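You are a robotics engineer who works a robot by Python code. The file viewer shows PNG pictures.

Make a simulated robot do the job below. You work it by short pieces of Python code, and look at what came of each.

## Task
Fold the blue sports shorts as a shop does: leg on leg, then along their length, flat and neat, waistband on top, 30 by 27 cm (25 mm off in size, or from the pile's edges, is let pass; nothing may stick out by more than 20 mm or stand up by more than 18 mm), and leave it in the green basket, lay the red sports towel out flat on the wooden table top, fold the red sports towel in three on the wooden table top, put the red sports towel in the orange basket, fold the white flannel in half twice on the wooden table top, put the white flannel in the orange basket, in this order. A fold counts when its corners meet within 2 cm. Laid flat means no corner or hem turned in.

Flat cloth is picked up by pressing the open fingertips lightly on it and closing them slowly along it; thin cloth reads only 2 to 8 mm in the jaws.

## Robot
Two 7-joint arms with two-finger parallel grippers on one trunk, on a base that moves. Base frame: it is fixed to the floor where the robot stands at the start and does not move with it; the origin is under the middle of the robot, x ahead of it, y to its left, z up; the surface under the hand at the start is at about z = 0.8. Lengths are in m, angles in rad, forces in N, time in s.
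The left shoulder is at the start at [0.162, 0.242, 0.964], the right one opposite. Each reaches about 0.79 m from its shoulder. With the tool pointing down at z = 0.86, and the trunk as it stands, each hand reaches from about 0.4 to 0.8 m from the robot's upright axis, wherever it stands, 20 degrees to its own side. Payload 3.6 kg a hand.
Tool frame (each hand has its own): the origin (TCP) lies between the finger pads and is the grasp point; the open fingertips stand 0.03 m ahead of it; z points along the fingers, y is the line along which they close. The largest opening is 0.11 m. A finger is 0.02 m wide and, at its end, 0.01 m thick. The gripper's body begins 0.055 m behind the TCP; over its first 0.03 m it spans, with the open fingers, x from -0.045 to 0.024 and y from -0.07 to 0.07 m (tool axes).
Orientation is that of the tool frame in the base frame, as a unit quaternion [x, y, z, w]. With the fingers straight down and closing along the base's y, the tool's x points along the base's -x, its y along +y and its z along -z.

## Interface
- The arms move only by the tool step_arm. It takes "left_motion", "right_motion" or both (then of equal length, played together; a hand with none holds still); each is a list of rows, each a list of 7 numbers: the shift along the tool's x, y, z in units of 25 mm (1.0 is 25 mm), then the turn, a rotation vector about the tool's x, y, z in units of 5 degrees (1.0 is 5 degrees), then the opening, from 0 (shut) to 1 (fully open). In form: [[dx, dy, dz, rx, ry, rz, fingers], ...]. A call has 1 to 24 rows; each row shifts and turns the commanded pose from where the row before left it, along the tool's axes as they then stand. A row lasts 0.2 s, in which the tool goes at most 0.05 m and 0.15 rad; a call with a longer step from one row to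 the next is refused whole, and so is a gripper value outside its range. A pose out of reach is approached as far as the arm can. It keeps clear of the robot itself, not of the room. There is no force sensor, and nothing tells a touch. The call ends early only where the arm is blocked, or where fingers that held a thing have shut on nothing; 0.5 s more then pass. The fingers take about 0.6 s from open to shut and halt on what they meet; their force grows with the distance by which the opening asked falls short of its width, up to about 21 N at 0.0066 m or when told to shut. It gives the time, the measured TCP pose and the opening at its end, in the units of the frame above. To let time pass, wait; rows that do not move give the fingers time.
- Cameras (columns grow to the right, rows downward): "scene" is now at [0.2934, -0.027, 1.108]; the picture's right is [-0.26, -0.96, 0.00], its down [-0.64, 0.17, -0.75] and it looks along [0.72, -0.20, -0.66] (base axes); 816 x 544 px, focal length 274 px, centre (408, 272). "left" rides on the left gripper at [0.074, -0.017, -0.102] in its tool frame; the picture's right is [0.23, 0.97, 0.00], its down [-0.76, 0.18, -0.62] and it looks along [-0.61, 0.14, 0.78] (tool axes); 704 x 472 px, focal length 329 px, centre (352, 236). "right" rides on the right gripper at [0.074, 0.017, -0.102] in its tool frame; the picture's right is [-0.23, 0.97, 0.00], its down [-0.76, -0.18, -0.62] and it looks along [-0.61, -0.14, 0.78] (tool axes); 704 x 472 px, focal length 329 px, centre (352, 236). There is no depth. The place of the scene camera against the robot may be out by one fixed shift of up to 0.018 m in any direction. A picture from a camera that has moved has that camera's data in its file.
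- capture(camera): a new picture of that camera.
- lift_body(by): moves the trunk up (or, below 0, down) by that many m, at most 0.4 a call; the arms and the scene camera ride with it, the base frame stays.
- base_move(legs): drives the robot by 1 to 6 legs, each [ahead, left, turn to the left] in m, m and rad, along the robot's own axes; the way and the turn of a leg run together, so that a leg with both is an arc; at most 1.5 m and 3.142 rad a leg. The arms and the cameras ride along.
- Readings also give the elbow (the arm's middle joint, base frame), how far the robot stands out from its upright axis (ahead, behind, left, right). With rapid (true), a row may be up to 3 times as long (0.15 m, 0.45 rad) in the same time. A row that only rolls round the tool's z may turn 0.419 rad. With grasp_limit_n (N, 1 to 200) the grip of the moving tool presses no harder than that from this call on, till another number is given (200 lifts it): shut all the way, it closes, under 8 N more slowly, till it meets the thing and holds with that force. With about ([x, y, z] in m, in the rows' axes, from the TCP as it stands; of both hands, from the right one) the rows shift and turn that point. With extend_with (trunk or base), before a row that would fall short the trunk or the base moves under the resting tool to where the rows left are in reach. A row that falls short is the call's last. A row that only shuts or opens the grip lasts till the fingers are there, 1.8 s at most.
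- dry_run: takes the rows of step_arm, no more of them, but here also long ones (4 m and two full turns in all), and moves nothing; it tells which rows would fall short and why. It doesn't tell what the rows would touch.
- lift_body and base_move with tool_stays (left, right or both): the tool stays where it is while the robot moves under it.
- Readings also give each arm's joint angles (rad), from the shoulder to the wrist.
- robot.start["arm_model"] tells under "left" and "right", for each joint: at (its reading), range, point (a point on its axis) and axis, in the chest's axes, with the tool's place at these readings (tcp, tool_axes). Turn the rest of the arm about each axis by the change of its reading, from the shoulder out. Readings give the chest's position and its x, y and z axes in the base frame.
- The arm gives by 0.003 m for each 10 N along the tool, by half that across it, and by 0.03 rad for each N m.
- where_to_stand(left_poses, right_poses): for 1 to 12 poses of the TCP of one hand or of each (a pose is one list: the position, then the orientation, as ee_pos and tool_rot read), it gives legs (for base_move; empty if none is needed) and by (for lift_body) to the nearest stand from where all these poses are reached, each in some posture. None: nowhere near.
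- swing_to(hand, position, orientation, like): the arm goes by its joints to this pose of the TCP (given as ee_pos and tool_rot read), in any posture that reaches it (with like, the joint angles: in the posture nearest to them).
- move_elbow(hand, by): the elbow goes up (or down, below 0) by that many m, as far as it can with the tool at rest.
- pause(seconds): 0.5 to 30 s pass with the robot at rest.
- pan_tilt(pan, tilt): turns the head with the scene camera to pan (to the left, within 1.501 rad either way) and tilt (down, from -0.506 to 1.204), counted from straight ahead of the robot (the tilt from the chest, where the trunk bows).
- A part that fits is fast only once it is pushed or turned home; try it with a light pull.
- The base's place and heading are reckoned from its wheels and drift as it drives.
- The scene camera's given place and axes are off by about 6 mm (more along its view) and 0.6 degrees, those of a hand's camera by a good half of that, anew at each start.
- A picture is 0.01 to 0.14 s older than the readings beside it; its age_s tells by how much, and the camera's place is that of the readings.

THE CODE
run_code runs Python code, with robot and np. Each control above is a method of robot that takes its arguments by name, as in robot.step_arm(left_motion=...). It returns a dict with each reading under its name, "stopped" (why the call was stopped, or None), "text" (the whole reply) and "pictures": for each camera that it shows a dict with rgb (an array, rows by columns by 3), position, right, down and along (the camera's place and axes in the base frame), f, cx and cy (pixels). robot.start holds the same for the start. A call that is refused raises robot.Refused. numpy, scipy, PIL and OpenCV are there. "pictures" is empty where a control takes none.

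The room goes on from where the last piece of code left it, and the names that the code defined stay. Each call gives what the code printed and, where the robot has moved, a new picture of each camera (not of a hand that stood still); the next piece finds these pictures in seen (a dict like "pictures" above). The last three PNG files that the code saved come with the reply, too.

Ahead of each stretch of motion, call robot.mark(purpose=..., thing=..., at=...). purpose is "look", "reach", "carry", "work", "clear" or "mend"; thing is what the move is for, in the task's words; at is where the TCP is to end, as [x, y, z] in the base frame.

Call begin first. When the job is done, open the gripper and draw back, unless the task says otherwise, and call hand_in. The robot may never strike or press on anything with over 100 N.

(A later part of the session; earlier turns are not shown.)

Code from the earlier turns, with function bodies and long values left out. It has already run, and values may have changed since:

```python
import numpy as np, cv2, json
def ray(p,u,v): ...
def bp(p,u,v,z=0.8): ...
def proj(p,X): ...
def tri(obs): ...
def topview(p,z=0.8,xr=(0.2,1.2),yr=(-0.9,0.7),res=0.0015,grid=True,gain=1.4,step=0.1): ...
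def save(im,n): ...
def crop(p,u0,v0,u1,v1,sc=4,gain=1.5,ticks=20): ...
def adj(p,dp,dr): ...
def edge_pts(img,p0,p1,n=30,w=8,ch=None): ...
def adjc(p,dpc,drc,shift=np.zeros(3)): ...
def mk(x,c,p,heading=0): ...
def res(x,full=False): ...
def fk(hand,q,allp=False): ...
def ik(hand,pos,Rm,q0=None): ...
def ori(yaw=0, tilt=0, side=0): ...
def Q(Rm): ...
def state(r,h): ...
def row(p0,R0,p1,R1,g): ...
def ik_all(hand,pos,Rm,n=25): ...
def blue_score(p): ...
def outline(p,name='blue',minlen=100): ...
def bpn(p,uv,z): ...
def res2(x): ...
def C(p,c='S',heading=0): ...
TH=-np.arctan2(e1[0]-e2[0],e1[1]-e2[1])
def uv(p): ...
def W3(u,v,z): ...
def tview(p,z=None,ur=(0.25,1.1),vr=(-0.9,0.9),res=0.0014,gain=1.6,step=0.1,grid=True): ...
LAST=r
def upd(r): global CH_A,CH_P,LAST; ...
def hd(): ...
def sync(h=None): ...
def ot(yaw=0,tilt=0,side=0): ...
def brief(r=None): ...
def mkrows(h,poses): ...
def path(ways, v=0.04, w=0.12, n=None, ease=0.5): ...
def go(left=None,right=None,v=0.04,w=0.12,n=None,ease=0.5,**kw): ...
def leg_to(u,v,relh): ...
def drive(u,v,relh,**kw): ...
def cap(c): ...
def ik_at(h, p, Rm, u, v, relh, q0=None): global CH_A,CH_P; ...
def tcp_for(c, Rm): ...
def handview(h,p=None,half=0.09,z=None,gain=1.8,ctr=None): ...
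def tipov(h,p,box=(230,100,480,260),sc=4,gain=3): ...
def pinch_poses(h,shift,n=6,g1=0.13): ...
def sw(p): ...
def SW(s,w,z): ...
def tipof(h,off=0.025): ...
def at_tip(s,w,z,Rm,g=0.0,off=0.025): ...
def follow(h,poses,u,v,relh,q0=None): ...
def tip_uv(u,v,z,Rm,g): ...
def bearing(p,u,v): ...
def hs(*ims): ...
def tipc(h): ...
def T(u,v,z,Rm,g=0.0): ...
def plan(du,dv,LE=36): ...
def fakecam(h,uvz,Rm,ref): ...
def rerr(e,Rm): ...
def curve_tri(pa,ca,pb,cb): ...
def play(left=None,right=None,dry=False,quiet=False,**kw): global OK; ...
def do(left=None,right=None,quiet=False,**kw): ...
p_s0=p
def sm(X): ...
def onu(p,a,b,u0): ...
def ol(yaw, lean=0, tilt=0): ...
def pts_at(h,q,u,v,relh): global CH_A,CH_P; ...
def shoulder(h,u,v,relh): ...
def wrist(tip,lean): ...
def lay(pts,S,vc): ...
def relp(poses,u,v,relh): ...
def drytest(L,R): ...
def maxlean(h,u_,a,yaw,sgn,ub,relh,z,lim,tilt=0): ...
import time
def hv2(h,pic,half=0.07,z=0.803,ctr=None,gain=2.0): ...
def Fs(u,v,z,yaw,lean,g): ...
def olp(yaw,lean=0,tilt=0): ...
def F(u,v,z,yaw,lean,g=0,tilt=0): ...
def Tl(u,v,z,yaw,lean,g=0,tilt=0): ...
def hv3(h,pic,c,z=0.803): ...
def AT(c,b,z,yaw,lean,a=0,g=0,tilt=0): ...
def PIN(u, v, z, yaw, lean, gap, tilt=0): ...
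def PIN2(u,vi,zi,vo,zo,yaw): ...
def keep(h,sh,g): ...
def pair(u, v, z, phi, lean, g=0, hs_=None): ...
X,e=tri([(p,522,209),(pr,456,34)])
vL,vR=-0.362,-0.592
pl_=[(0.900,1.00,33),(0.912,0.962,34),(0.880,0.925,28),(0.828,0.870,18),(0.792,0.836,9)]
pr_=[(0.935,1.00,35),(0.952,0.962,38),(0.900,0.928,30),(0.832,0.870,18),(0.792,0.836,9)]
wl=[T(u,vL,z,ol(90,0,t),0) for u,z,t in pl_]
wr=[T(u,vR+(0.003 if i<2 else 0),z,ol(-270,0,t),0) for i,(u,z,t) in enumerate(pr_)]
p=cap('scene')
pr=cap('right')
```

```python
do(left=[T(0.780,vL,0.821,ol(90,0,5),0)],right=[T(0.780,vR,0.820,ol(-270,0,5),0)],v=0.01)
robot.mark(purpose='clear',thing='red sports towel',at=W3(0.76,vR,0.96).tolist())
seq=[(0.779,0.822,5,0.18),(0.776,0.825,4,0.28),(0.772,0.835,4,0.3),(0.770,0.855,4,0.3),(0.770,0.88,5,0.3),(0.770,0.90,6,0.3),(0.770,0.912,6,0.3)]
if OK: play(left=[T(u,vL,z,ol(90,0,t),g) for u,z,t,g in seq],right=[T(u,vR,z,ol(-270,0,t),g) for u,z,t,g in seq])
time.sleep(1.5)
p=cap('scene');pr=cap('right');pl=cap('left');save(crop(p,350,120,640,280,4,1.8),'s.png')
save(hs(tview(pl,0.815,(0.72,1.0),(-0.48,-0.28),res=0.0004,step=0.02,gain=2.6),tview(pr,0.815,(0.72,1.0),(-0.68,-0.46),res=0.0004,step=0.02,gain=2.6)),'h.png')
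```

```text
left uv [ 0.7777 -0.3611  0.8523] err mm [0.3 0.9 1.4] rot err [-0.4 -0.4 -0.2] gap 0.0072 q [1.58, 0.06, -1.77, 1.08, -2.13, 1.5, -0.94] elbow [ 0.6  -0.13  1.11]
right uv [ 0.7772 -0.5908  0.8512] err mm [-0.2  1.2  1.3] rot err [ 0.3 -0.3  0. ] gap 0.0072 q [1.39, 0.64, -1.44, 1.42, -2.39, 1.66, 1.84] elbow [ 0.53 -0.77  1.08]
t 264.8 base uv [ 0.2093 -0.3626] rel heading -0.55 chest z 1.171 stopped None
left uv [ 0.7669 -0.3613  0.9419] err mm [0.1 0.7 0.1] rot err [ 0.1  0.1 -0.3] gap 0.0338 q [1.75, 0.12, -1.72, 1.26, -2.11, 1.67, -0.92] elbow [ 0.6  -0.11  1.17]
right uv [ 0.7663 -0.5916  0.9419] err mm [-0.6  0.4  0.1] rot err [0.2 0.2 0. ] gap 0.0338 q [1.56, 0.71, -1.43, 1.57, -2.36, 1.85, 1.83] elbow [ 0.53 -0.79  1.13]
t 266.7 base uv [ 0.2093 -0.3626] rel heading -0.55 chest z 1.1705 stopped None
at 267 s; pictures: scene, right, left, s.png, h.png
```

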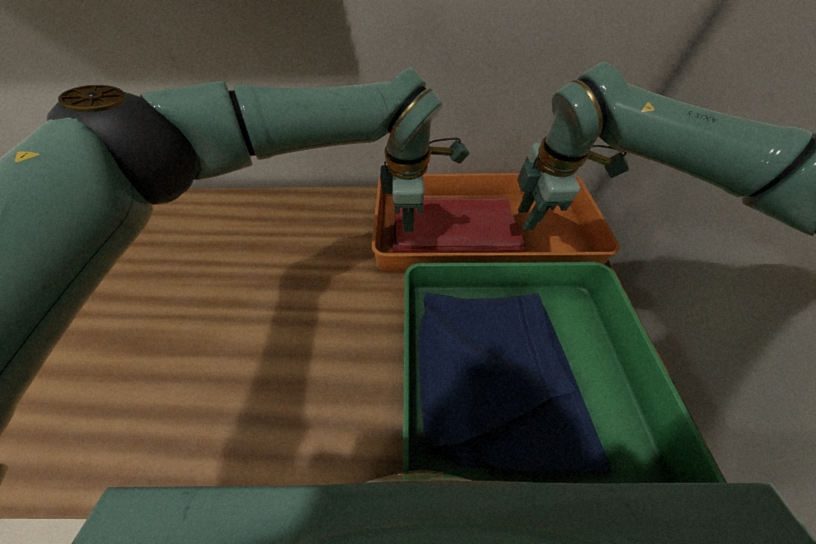

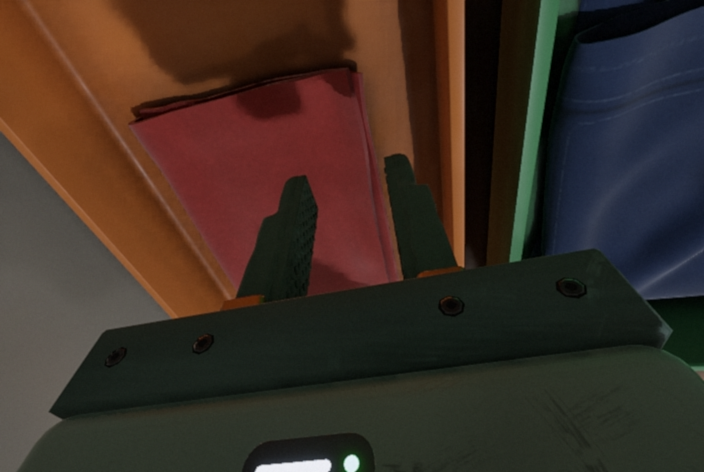

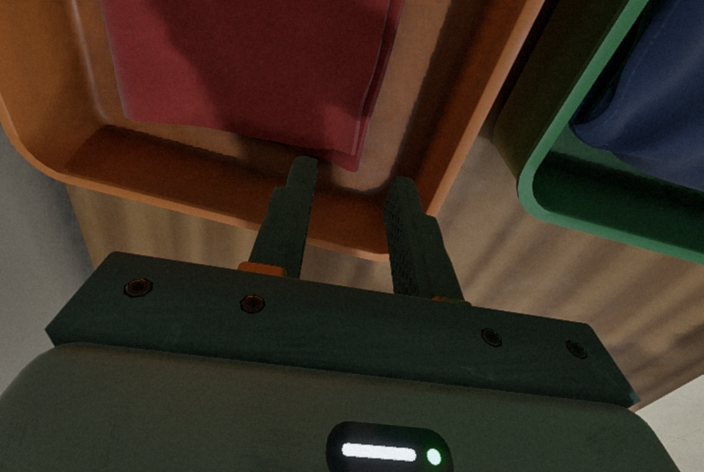

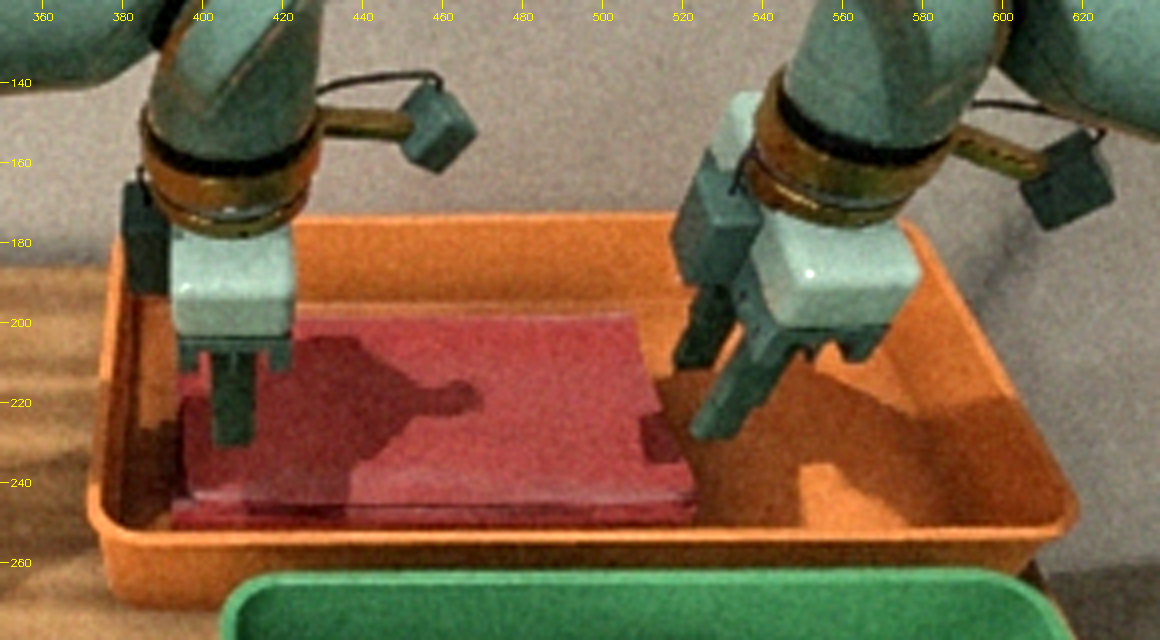

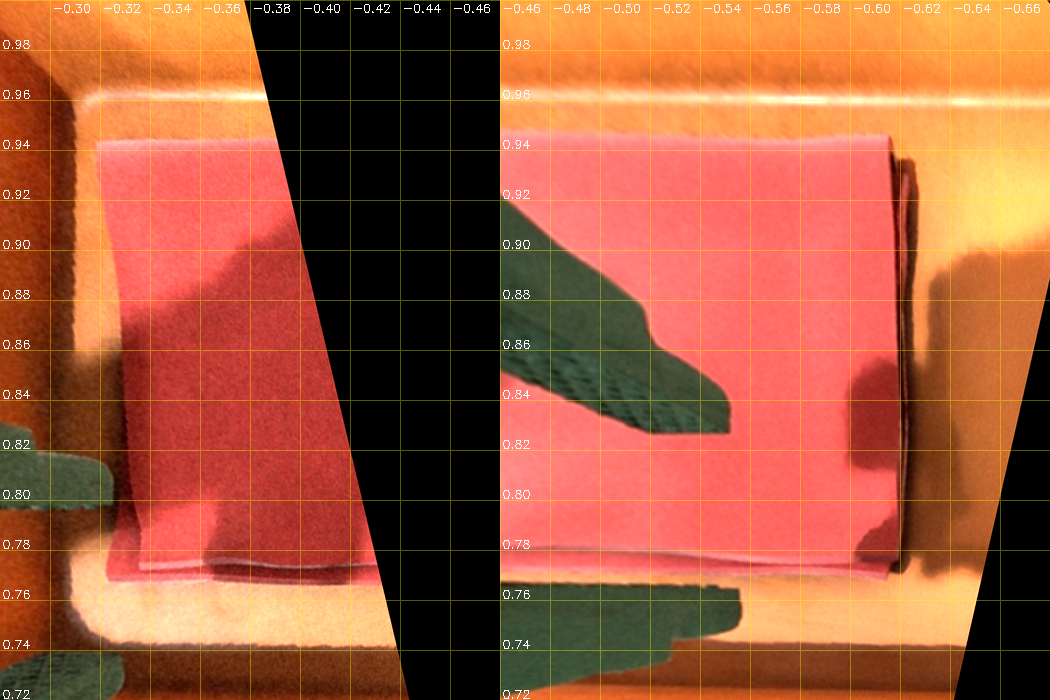

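```python
print('leg foot',uv(bp(p_s0,338,400,0.0)).round(3),'leg top',uv(bp(p_s0,290,358,0.75)).round(3))
print('base front',[uv(bp(p_s0,415,447,z)).round(3) for z in (0.15,0.25,0.35)],[uv(bp(p_s0,488,488,z)).round(3) for z in (0.15,0.25)],[uv(bp(p_s0,352,458,z)).round(3) for z in (0.15,0.25)])
PSI=0.0
def FT(u,v,z,yaw,tilt,g=0): return tip_uv(u,v,z,ol(yaw,0,tilt),g)
vl,vr=0.628,0.426
for B4,un_,te in(((0.22,0.46,0),0.50,-22),((0.22,0.46,0),0.47,-30),((0.21,0.46,8),0.48,-32)):
    def seq(v,v2,yaw): return [FT(0.66,v,0.92,yaw,40,.28),FT(0.69,v,0.803,yaw,48,.28),FT(0.69,v2,0.803,yaw,48,0),FT(0.60,v2,0.82,yaw,25),FT(un_,v2,0.82,yaw,0),FT(un_+0.11,v2,0.90,yaw,te*0.7),FT(un_+0.225,v2,0.82,yaw,te)]
    L=relp(seq(vl,vl-0.012,180),*B4);R=relp(seq(vr,vr+0.012,-180),*B4)
    print(B4,un_,te,drytest(L,R))
b=uv(LAST['robot x, y, heading'][:2]);rh=np.degrees(LAST['robot x, y, heading'][2]-TH)
for x,y in zip(follow('left',L,b[0],b[1],rh),follow('right',R,b[0],b[1],rh)): print(x,y)
```

```text
leg foot [0.363 0.788 0.   ] leg top [0.324 0.7   0.75 ]
base front [array([0.252, 0.425, 0.15 ]), array([0.247, 0.424, 0.25 ]), array([0.242, 0.424, 0.35 ])] [array([0.187, 0.168, 0.15 ]), array([0.188, 0.19 , 0.25 ])] [array([0.177, 0.634, 0.15 ]), array([0.179, 0.616, 0.25 ])]
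(0.22, 0.46, 0) 0.5 -22 left hand would fall short: row 2, 3, 4 (row 2: joint 3, 4, 5 at its end (1 is at the shoulder); short by 0.121 m and 0.14 rad; another posture of the arm reaches the last pose; with extend_with the robot looks for a place from which the rows are in reach)
right hand would fall short: row 2, 3 (row 2: joint 3, 5 at its end (1 is at the shoulder); short by 0.017 m and 0.017 rad; the last pose is in reach with the trunk moved by -0.2 m; with extend_with the robot looks for a place from which the rows are in reach)
(0.22, 0.46, 0) 0.47 -30 left hand would fall short: row 2, 3, 4, 5 (row 2: joint 3, 4, 5 at its end (1 is at the shoulder); short by 0.121 m and 0.14 rad; another posture of the arm reaches the last pose; with extend_with the robot looks for a place from which the rows are in reach)
right hand would fall short: row 2, 3, 5 (row 2: joint 3, 5 at its end (1 is at the shoulder); short by 0.017 m and 0.017 rad; the last pose is in reach with the trunk moved by -0.2 m; with extend_with the robot looks for a place from which the rows are in reach)
(0.21, 0.46, 8) 0.48 -32 left hand would fall short: row 2, 3, 4 (row 2: joint 3, 5 at its end (1 is at the shoulder); short by 0.097 m and 0.105 rad; another posture of the arm reaches the last pose; with extend_with the robot looks for a place from which the rows are in reach)
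right hand would fall short: row 2, 3 (row 2: joint 3, 5 at its end (1 is at the shoulder); short by 0.04 m and 0.052 rad; another posture of the arm reaches the last pose; with extend_with the robot looks for a place from which the rows are in reach)
([1.98, 0.54, -2.11, 2.31, -2.86, 1.48, 1.46], 0.0, 0.0, [0.56, 0.02, 1.22]) ([1.98, 0.36, -2.08, 2.32, -2.86, 1.82, 1.66], 0.0, 0.0, [0.58, -0.69, 1.23])
([2.0, 0.07, -2.57, 1.99, -2.86, 1.16, 2.05], 14.1, 9.7, [0.59, -0.12, 1.23]) ([1.97, -0.07, -2.57, 2.04, -2.86, 1.48, 2.25], 7.2, 4.2, [0.59, -0.57, 1.22])
([2.0, 0.02, -2.57, 1.98, -2.86, 1.18, 2.08], 13.1, 9.0, [0.59, -0.13, 1.23]) ([1.96, -0.1, -2.57, 2.02, -2.86, 1.48, 2.26], 5.3, 3.0, [0.59, -0.56, 1.21])
([2.11, 0.16, -2.53, 2.23, -2.68, 1.02, 2.02], 0.0, 0.0, [0.59, -0.09, 1.26]) ([2.02, 0.08, -2.39, 2.22, -2.58, 1.29, 2.14], 0.0, 0.0, [0.59, -0.61, 1.23])
([2.1, 0.21, -2.47, 2.38, -2.18, 0.88, 1.79], 0.0, 0.0, [0.58, -0.08, 1.26]) ([1.9, 0.15, -2.23, 2.33, -2.23, 1.18, 2.04], 0.0, 0.0, [0.59, -0.63, 1.2])
([2.02, 0.35, -2.14, 1.75, -1.43, 1.51, 0.54], 0.0, 0.0, [0.58, -0.04, 1.24]) ([1.88, 0.44, -1.94, 1.85, -1.56, 1.52, 0.95], 0.0, 0.0, [0.57, -0.71, 1.2])
([1.65, -0.08, -2.28, 0.59, -1.44, 2.01, -0.28], 0.0, 0.0, [0.59, -0.17, 1.12]) ([1.65, 0.17, -2.04, 0.97, -1.5, 1.82, 0.23], 0.0, 0.0, [0.59, -0.63, 1.13])
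at 267 s; pictures: scene
```

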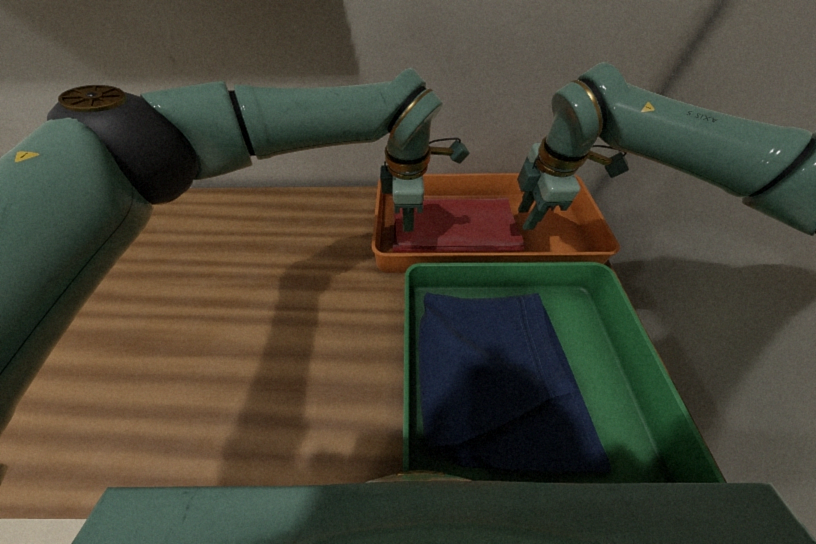

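```python
for B4,t0,un_,te in(((0.12,0.525,0),48,0.40,-28),((0.12,0.525,0),42,0.40,-28),((0.10,0.525,0),45,0.385,-28)):
    def seq(v,v2,yaw): return [FT(0.66,v,0.92,yaw,t0-5,.28),FT(0.69,v,0.803,yaw,t0,.28),FT(0.69,v2,0.803,yaw,t0,0),FT(0.55,v2,0.82,yaw,22),FT(un_,v2,0.82,yaw,-3),FT(un_+0.11,v2,0.90,yaw,te*0.7),FT(un_+0.21,v2,0.82,yaw,te)]
    L=relp(seq(vl,vl-0.012,180),*B4);R=relp(seq(vr,vr+0.012,-180),*B4)
    print(B4,t0,un_,te,drytest(L,R))
for x,y in zip(follow('left',L,b[0],b[1],rh),follow('right',R,b[0],b[1],rh)): print(x,y)
```

```text
(0.12, 0.525, 0) 48 0.4 -28 left hand would fall short: row 2, 3 (row 2: joint 3, 5 at its end (1 is at the shoulder); short by 0.042 m and 0.035 rad; another posture of the arm reaches the last pose; with extend_with the robot looks for a place from which the rows are in reach)
right hand would fall short: row 2, 3 (row 2: joint 3, 5 at its end (1 is at the shoulder); short by 0.041 m and 0.035 rad; the last pose is in reach with the trunk moved by -0.1 m; with extend_with the robot looks for a place from which the rows are in reach)
(0.12, 0.525, 0) 42 0.4 -28 every row is in reach
(0.1, 0.525, 0) 45 0.385 -28 every row is in reach
([1.7, 0.54, -1.77, 1.95, -2.86, 1.59, 1.12], 0.0, 0.0, [0.57, 0.01, 1.15]) ([1.91, 0.47, -2.01, 1.95, -2.72, 1.41, 1.34], 0.0, 0.0, [0.57, -0.73, 1.2])
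([1.91, 0.13, -2.54, 1.7, -2.86, 1.02, 2.03], 0.0, 0.0, [0.6, -0.1, 1.2]) ([1.9, 0.13, -2.53, 1.69, -2.86, 1.03, 2.01], 0.0, 0.0, [0.59, -0.63, 1.2])
([1.9, 0.1, -2.53, 1.68, -2.84, 1.03, 2.02], 0.0, 0.0, [0.6, -0.11, 1.2]) ([1.9, 0.1, -2.52, 1.67, -2.84, 1.04, 2.0], 0.0, 0.0, [0.59, -0.62, 1.19])
([2.06, 0.18, -2.44, 2.04, -2.39, 0.98, 1.83], 0.0, 0.0, [0.59, -0.09, 1.25]) ([2.05, 0.19, -2.43, 2.03, -2.39, 1.0, 1.82], 0.0, 0.0, [0.58, -0.65, 1.24])
([2.01, 0.21, -2.35, 2.34, -2.11, 0.99, 1.83], 0.0, 0.0, [0.59, -0.08, 1.23]) ([1.99, 0.22, -2.33, 2.33, -2.11, 1.01, 1.82], 0.0, 0.0, [0.59, -0.65, 1.23])
([2.0, 0.39, -2.08, 1.81, -1.48, 1.46, 0.76], 0.0, 0.0, [0.58, -0.03, 1.23]) ([1.99, 0.39, -2.07, 1.81, -1.5, 1.47, 0.77], 0.0, 0.0, [0.57, -0.7, 1.23])
([1.72, 0.12, -2.16, 0.99, -1.43, 1.74, 0.15], 0.0, 0.0, [0.6, -0.11, 1.15]) ([1.71, 0.12, -2.14, 0.98, -1.44, 1.75, 0.15], 0.0, 0.0, [0.59, -0.62, 1.14])
at 267 s; pictures: scene
```

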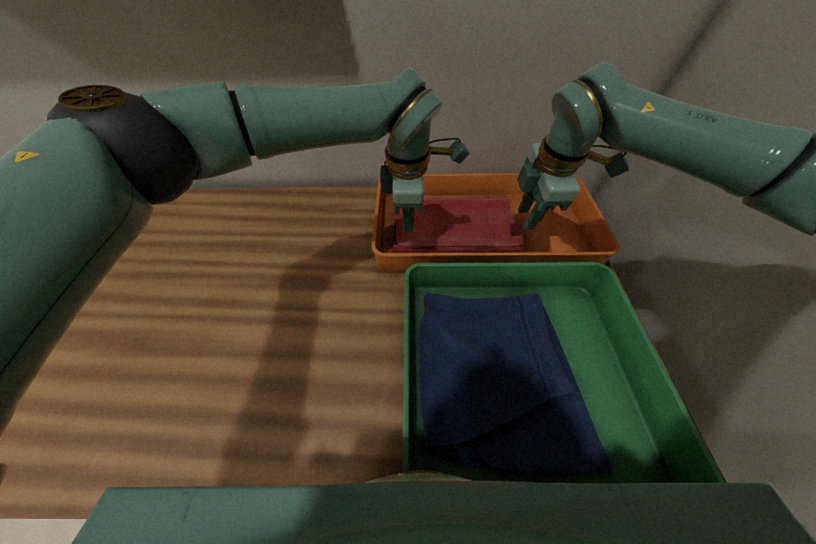

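```python
B4=(0.11,0.525,0);G2=0.29
pL,pR=relp([FT(0.665,vl,0.925,180,34,G2),FT(0.665,vr,0.925,-180,34,G2)],*B4)
robot.mark(purpose='reach',thing='white flannel',at=FT(0.69,vr,0.803,-180,40,G2)[0].tolist())
P_=path({'left':[pL],'right':[pR]},0.03,0.14);print([round(uv(a[0]+a[1][:,2]*0.03)[2],3) for a in P_['left']])
if do(left=[pL],right=[pR],v=0.03,w=0.14):
    drive(B4[0],B4[1]+0.012,0)
p=cap('scene');pl=cap('left');pr=cap('right')
save(tview(p,0.803,(0.6,1.0),(0.3,0.75),res=0.0006,step=0.05,gain=1.3),'s.png')
save(hs(hv2('left',pl,0.07,ctr=np.array([0.70,0.63]),gain=1.4),hv2('right',pr,0.07,ctr=np.array([0.70,0.425]),gain=1.4)),'h.png')
```

```text
[np.float64(0.913), np.float64(0.914), np.float64(0.915), np.float64(0.916), np.float64(0.917), np.float64(0.919), np.float64(0.921), np.float64(0.922), np.float64(0.924), np.float64(0.926), np.float64(0.927), np.float64(0.929), np.float64(0.93), np.float64(0.931)]
left uv [ 0.7567 -0.2638  0.9559] err mm [-0.1  1.   0.4] rot err [-0.1 -0.  -0.2] gap 0.0308 q [1.7, 0.54, -1.71, 1.91, -2.72, 1.61, 1.01] elbow [0.57 0.01 1.16]
right uv [ 0.7542 -0.4659  0.9557] err mm [-0.6  0.9  0.2] rot err [-0.2  0.1 -0.1] gap 0.0308 q [1.78, 0.52, -1.8, 1.91, -2.67, 1.55, 1.08] elbow [ 0.57 -0.74  1.17]
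t 269.9 base uv [ 0.2093 -0.3626] rel heading -0.55 chest z 1.171 stopped None
left uv [0.6526 0.6436 0.9555] err mm [0. 0. 0.] rot err [0. 0. 0.] gap 0.0308 q [1.7, 0.54, -1.71, 1.92, -2.73, 1.61, 1.01] elbow [0.46 0.92 1.16]
right uv [0.6518 0.442  0.9554] err mm [0. 0. 0.] rot err [0. 0. 0.] gap 0.0308 q [1.78, 0.51, -1.8, 1.91, -2.67, 1.56, 1.08] elbow [0.47 0.17 1.17]
t 275.4 base uv [0.1056 0.5403] rel heading 0.14 chest z 1.1709 stopped None
at 275 s; pictures: scene, right, left, s.png, h.png
```

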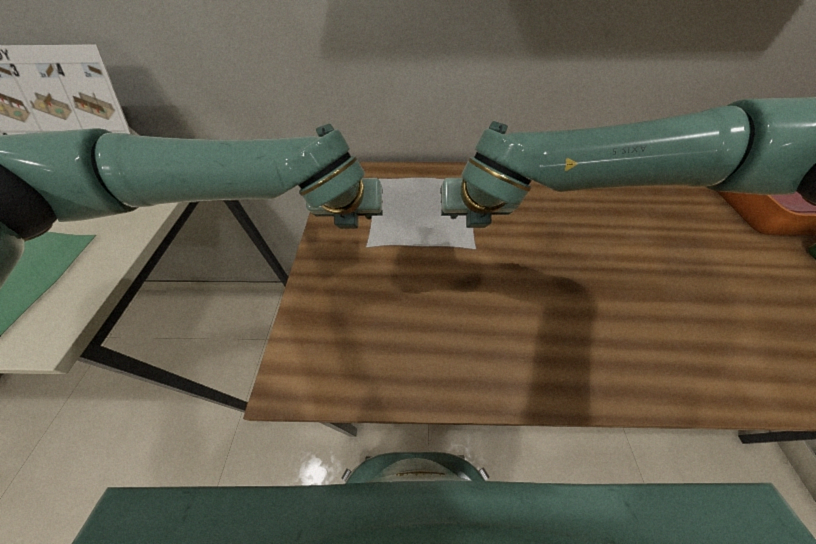

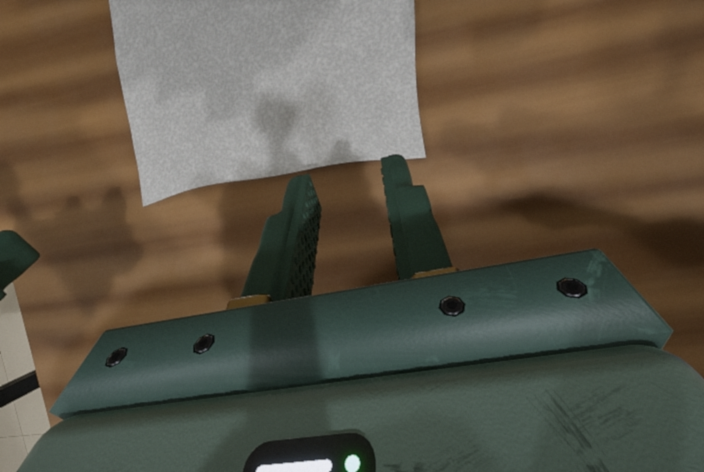

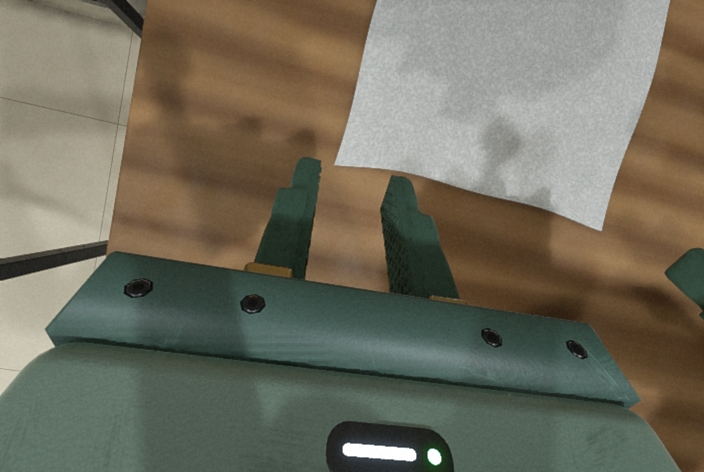

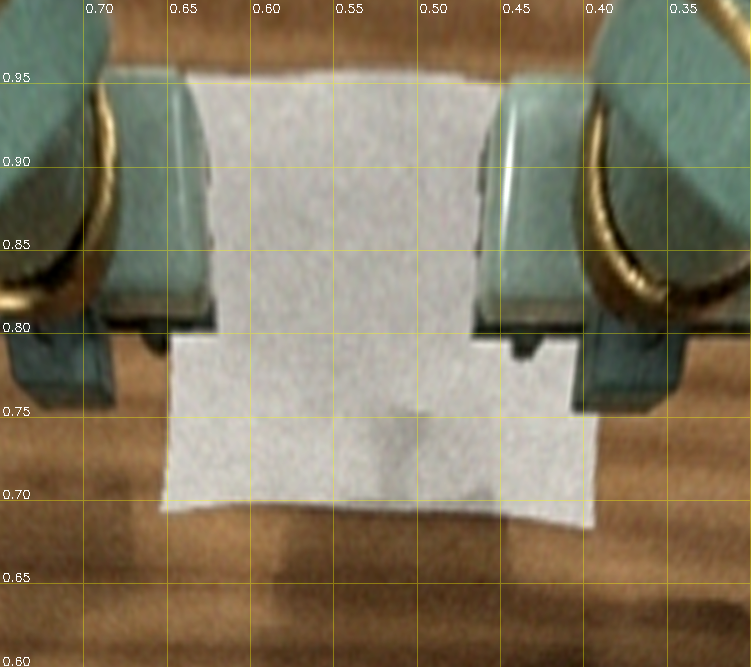

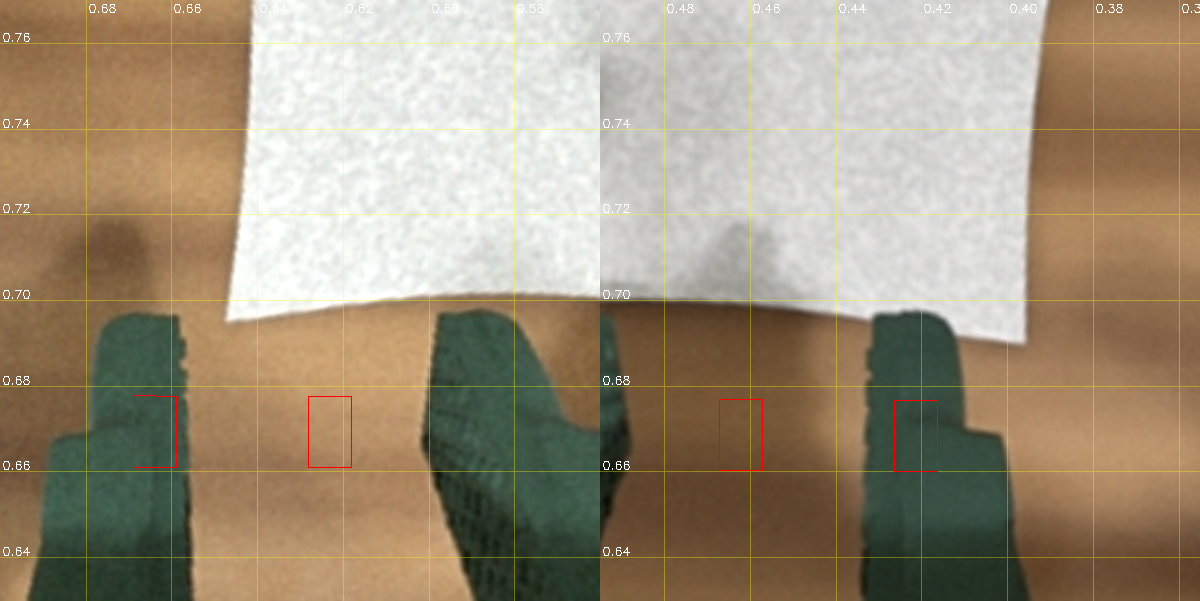

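```python
G2=0.31
gL=np.array([0.707,0.617]);gR=np.array([0.703,0.426])
wl=[FT(gL[0]-0.004,gL[1],0.83,180,39,G2),FT(gL[0],gL[1],0.8035,180,40,G2)];wr=[FT(gR[0]-0.004,gR[1],0.83,-180,39,G2),FT(gR[0],gR[1],0.802,-180,40,G2)]
print(drytest(wl+[FT(gL[0],gL[1]-0.014,0.8035,180,40,0),FT(0.40,gL[1]-0.014,0.82,180,0,0),FT(0.61,gL[1]-0.014,0.82,180,-28,0)],wr+[FT(gR[0],gR[1]+0.014,0.802,-180,40,0),FT(0.40,gR[1]+0.014,0.82,-180,0,0),FT(0.61,gR[1]+0.014,0.82,-180,-28,0)]))
do(left=wl,right=wr,v=0.022)
pl=cap('left');pr=cap('right')
save(hs(crop(pl,240,80,460,260,3,1.6),crop(pr,240,80,460,260,3,1.6)),'h.png')
```

```text
every row is in reach
left uv [0.6952 0.6167 0.8345] err mm [-0.2 -0.3  1.6] rot err [ 0.1 -0.   0.2] gap 0.0338 q [1.6, 0.32, -2.0, 1.57, -2.86, 1.25, 1.36] elbow [0.48 0.86 1.11]
right uv [0.6918 0.4257 0.8329] err mm [ 0.4 -0.3  1.5] rot err [-0.2 -0.1  0.1] gap 0.0338 q [1.65, 0.41, -2.09, 1.65, -2.86, 1.17, 1.43] elbow [0.48 0.2  1.13]
t 277.2 base uv [0.1055 0.5401] rel heading 0.14 chest z 1.1712 stopped None
at 277 s; pictures: scene, right, left, h.png
```

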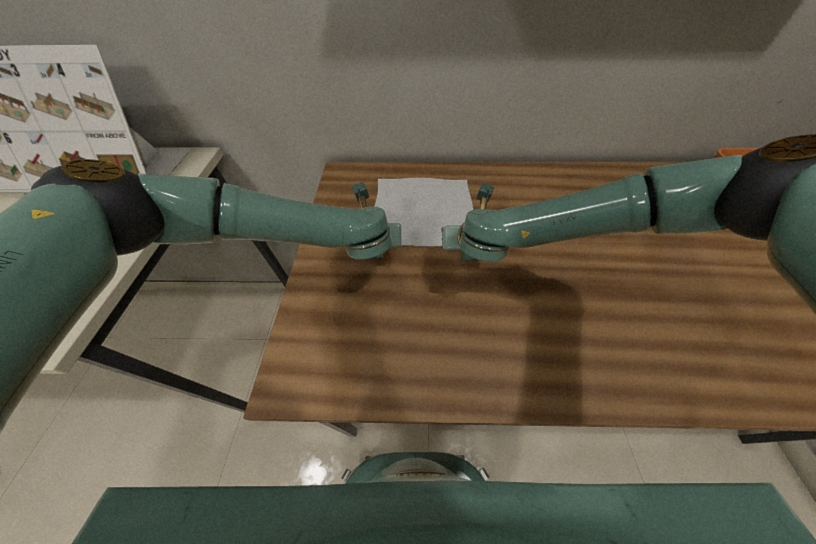

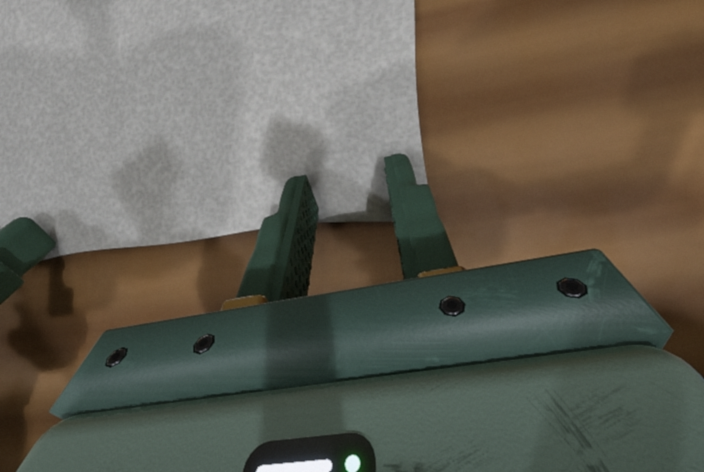

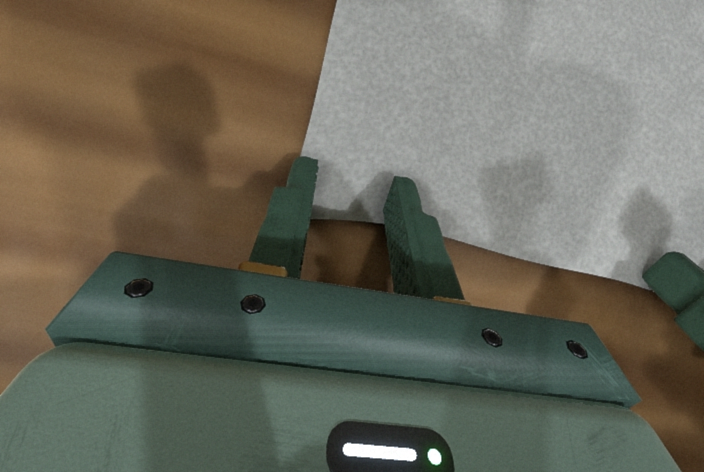

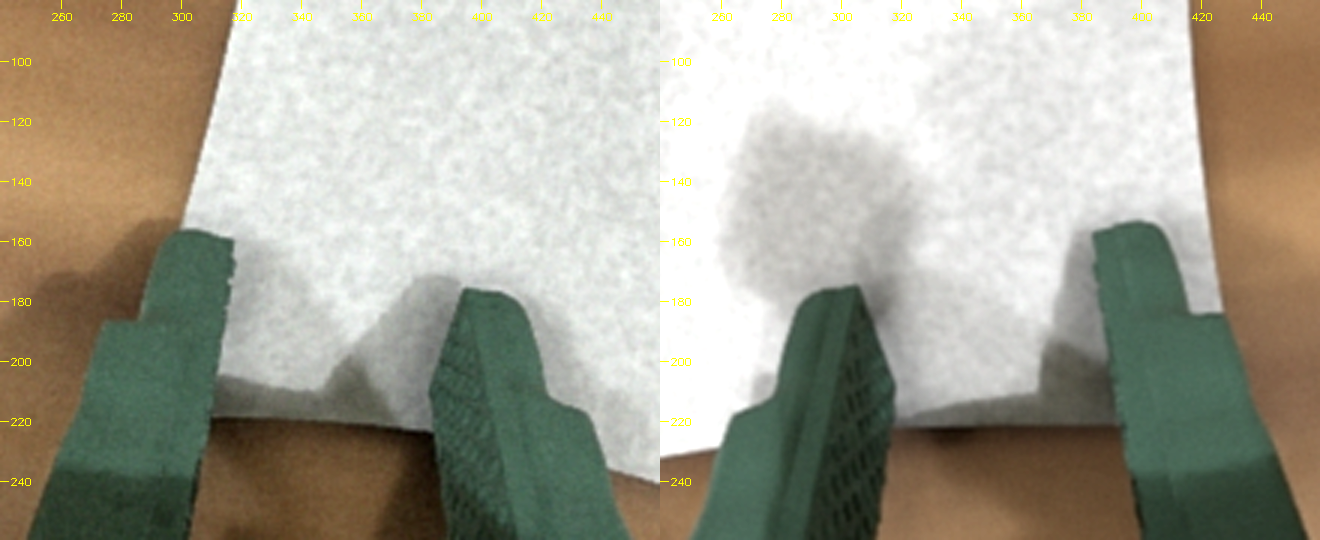

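```python
dz=np.array([0,0,-0.001])
pl_=[(P+dz,Rm,g) for P,Rm,g in pinch_poses('left',W3(0,-0.014,0),n=6)]
pr_=[(P+dz,Rm,g) for P,Rm,g in pinch_poses('right',W3(0,0.014,0),n=6)]
play(left=pl_,right=pr_,dry=True)
if OK: play(left=pl_,right=pr_)
pl=cap('left');pr=cap('right')
save(hs(crop(pl,240,80,460,260,3,1.6),crop(pr,240,80,460,260,3,1.6)),'h.png');print(tipc('left'),tipc('right'))
```

```text
left uv [0.6948 0.6033 0.8346] err mm [-0.6  0.3  2.7] rot err [-0.3 -0.2  0.2] gap 0.004 q [1.59, 0.29, -1.99, 1.55, -2.86, 1.26, 1.37] elbow [0.48 0.85 1.11]
right uv [0.6915 0.4398 0.8325] err mm [ 0.2 -0.2  2.1] rot err [-0.  -0.5  0.2] gap 0.0018 q [1.64, 0.38, -2.08, 1.63, -2.86, 1.19, 1.44] elbow [0.48 0.21 1.13]
t 279.2 base uv [0.1055 0.5401] rel heading 0.14 chest z 1.1711 stopped None
[0.71466044 0.603      0.80892788] [0.71066044 0.44       0.80742788]
at 279 s; pictures: scene, right, left, h.png
```

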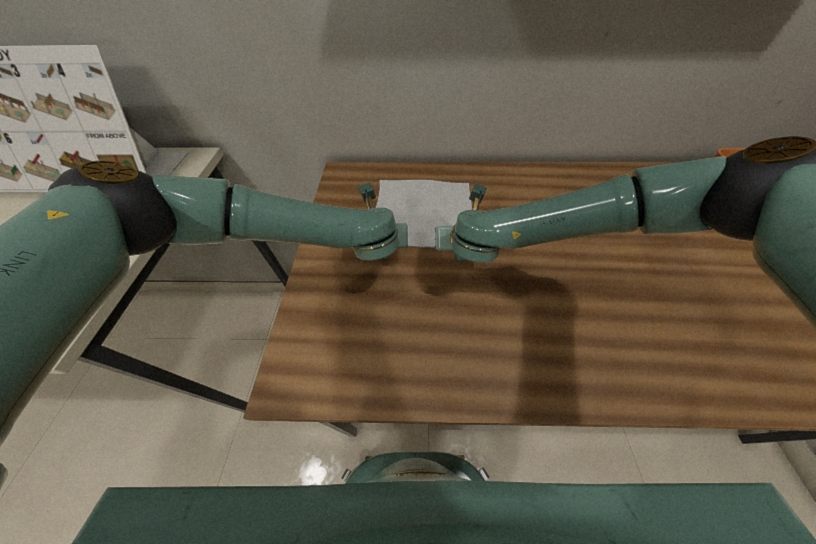

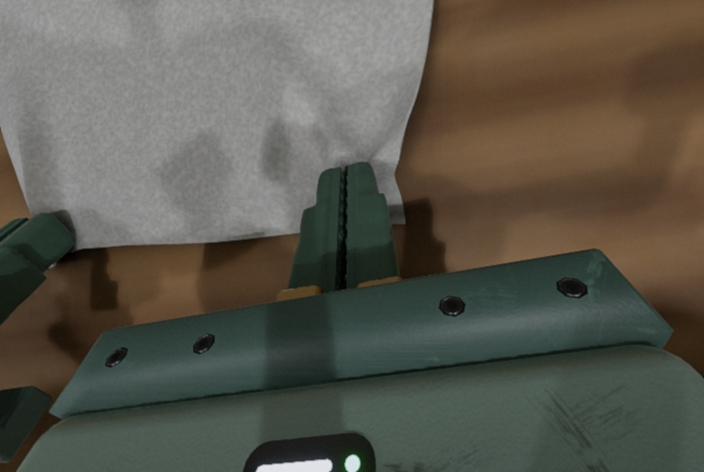

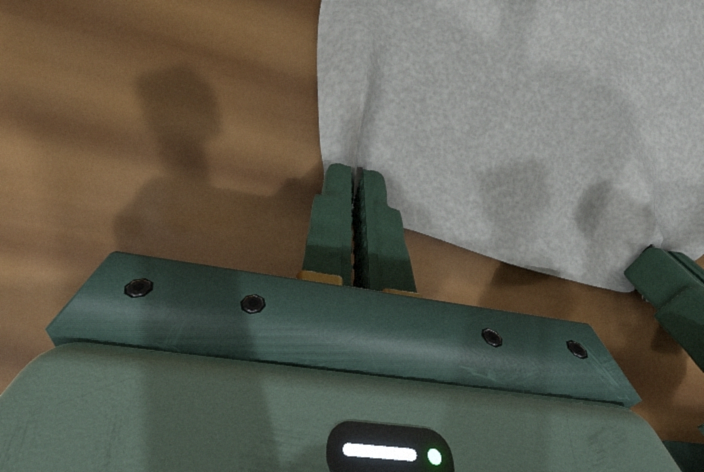

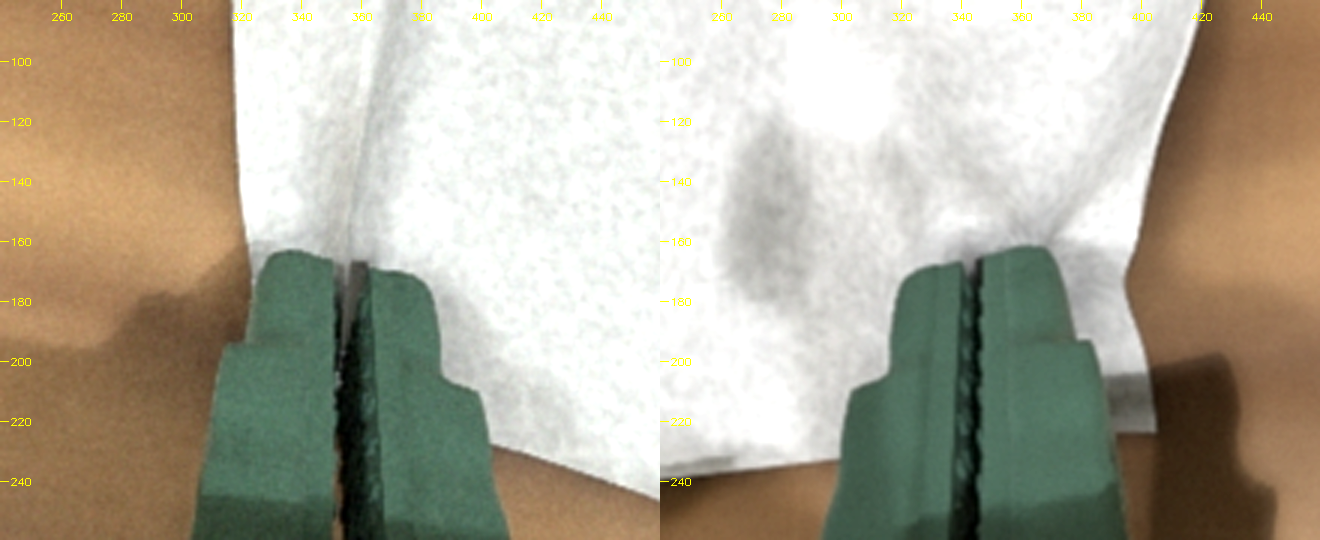

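```python
vl,vr=0.603,0.440
robot.mark(purpose='work',thing='white flannel',at=W3(0.40,vr,0.85).tolist())
do(left=[T(0.703,vl,0.828,ol(180,0,37),0)],right=[T(0.699,vr,0.828,ol(-180,0,37),0)],v=0.012)
pl=cap('left');pr=cap('right')
save(hs(crop(pl,240,80,460,260,3,1.6),crop(pr,240,80,460,260,3,1.6)),'h.png')
```

```text
left uv [0.6841 0.6027 0.852 ] err mm [-0.9 -0.3  0. ] rot err [-0.1  0.1  0.1] gap 0.0022 q [1.64, 0.31, -1.97, 1.61, -2.78, 1.3, 1.31] elbow [0.48 0.85 1.13]
right uv [0.6811 0.4397 0.8526] err mm [ 0.1 -0.3  0.6] rot err [ 0.2 -0.4  0.3] gap 0.0018 q [1.7, 0.4, -2.06, 1.7, -2.77, 1.22, 1.38] elbow [0.48 0.2  1.14]
t 280.2 base uv [0.1055 0.5401] rel heading 0.14 chest z 1.171 stopped None
at 280 s; pictures: scene, right, left, h.png
```

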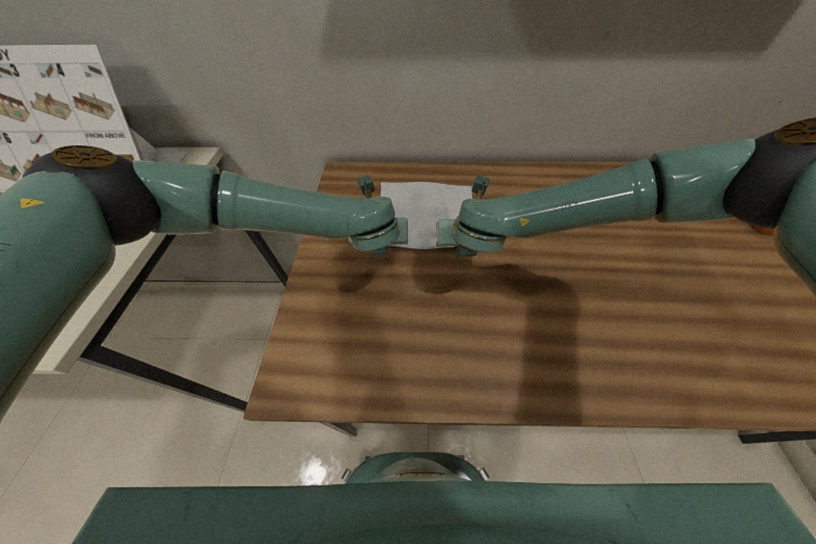

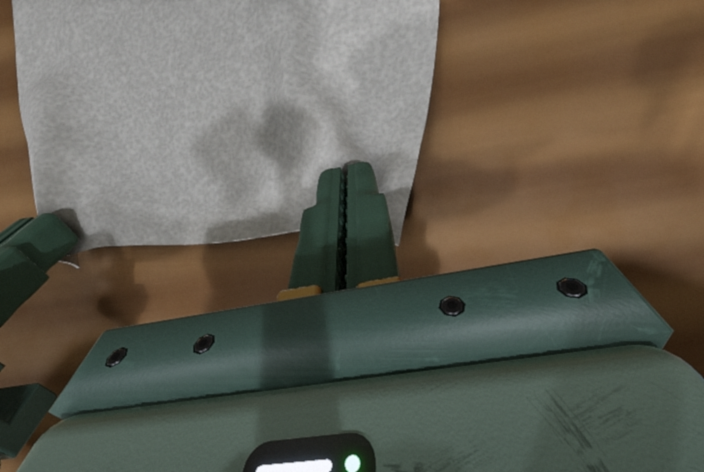

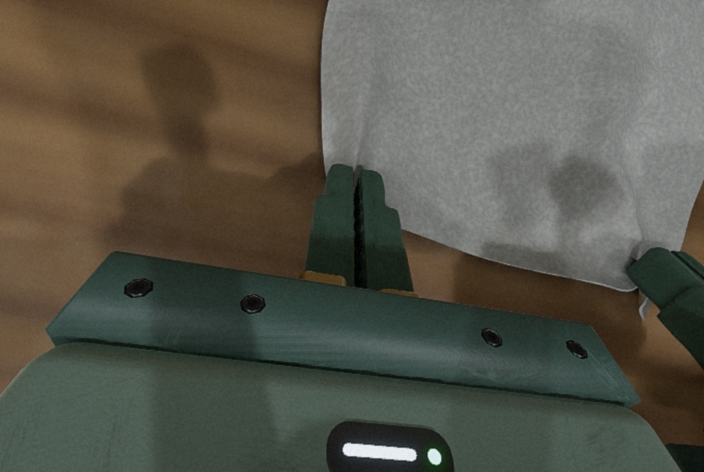

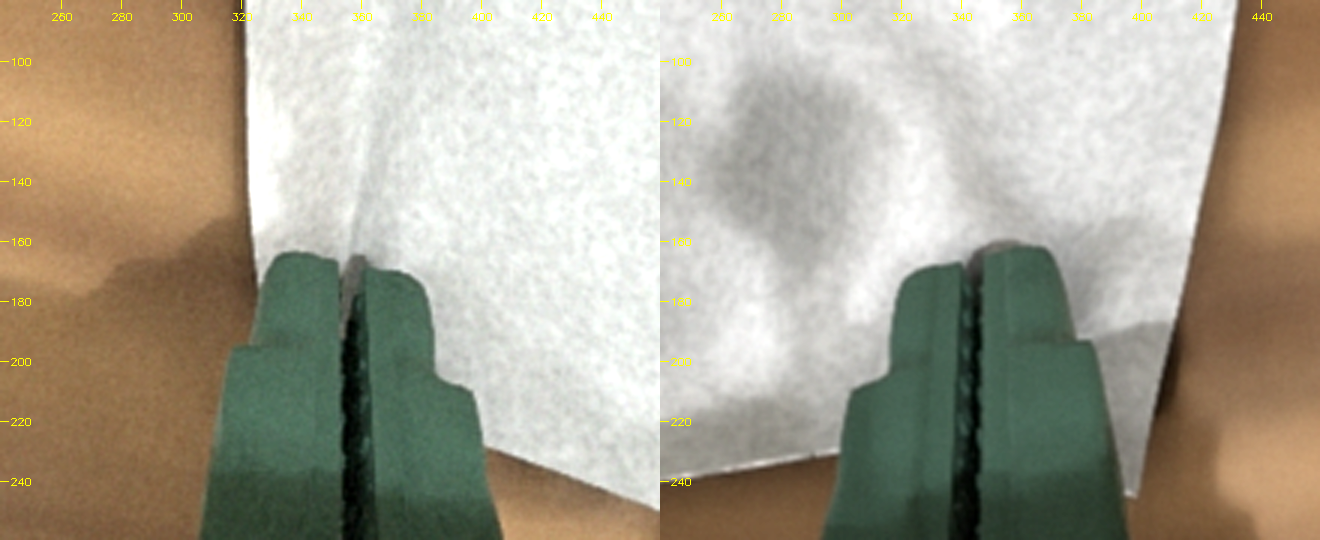

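```python
wl=[T(0.56,vl,0.826,ol(180,0,22),0),T(0.412,vl,0.824,ol(180,0,4),0)];wr=[T(0.558,vr,0.826,ol(-180,0,22),0),T(0.411,vr,0.824,ol(-180,0,4),0)]
do(left=wl,right=wr,v=0.026)
p=cap('scene');pl=cap('left');pr=cap('right')
save(tview(p,0.802,(0.34,0.72),(0.33,0.72),res=0.0005,step=0.05,gain=1.3),'s.png')
```

```text
left uv [0.4098 0.6034 0.8545] err mm [-0.1  0.4  0.6] rot err [-0.1  0.2  0.2] gap 0.0022 q [1.62, 0.37, -1.95, 2.28, -2.48, 1.62, 1.5] elbow [0.48 0.87 1.12]
right uv [0.4092 0.4401 0.8537] err mm [ 0.2  0.1 -0.2] rot err [ 0.1 -0.3 -0. ] gap 0.0018 q [1.69, 0.48, -2.05, 2.36, -2.48, 1.53, 1.53] elbow [0.47 0.18 1.14]
t 284.0 base uv [0.1055 0.5401] rel heading 0.14 chest z 1.1711 stopped None
at 284 s; pictures: scene, right, left, s.png
```

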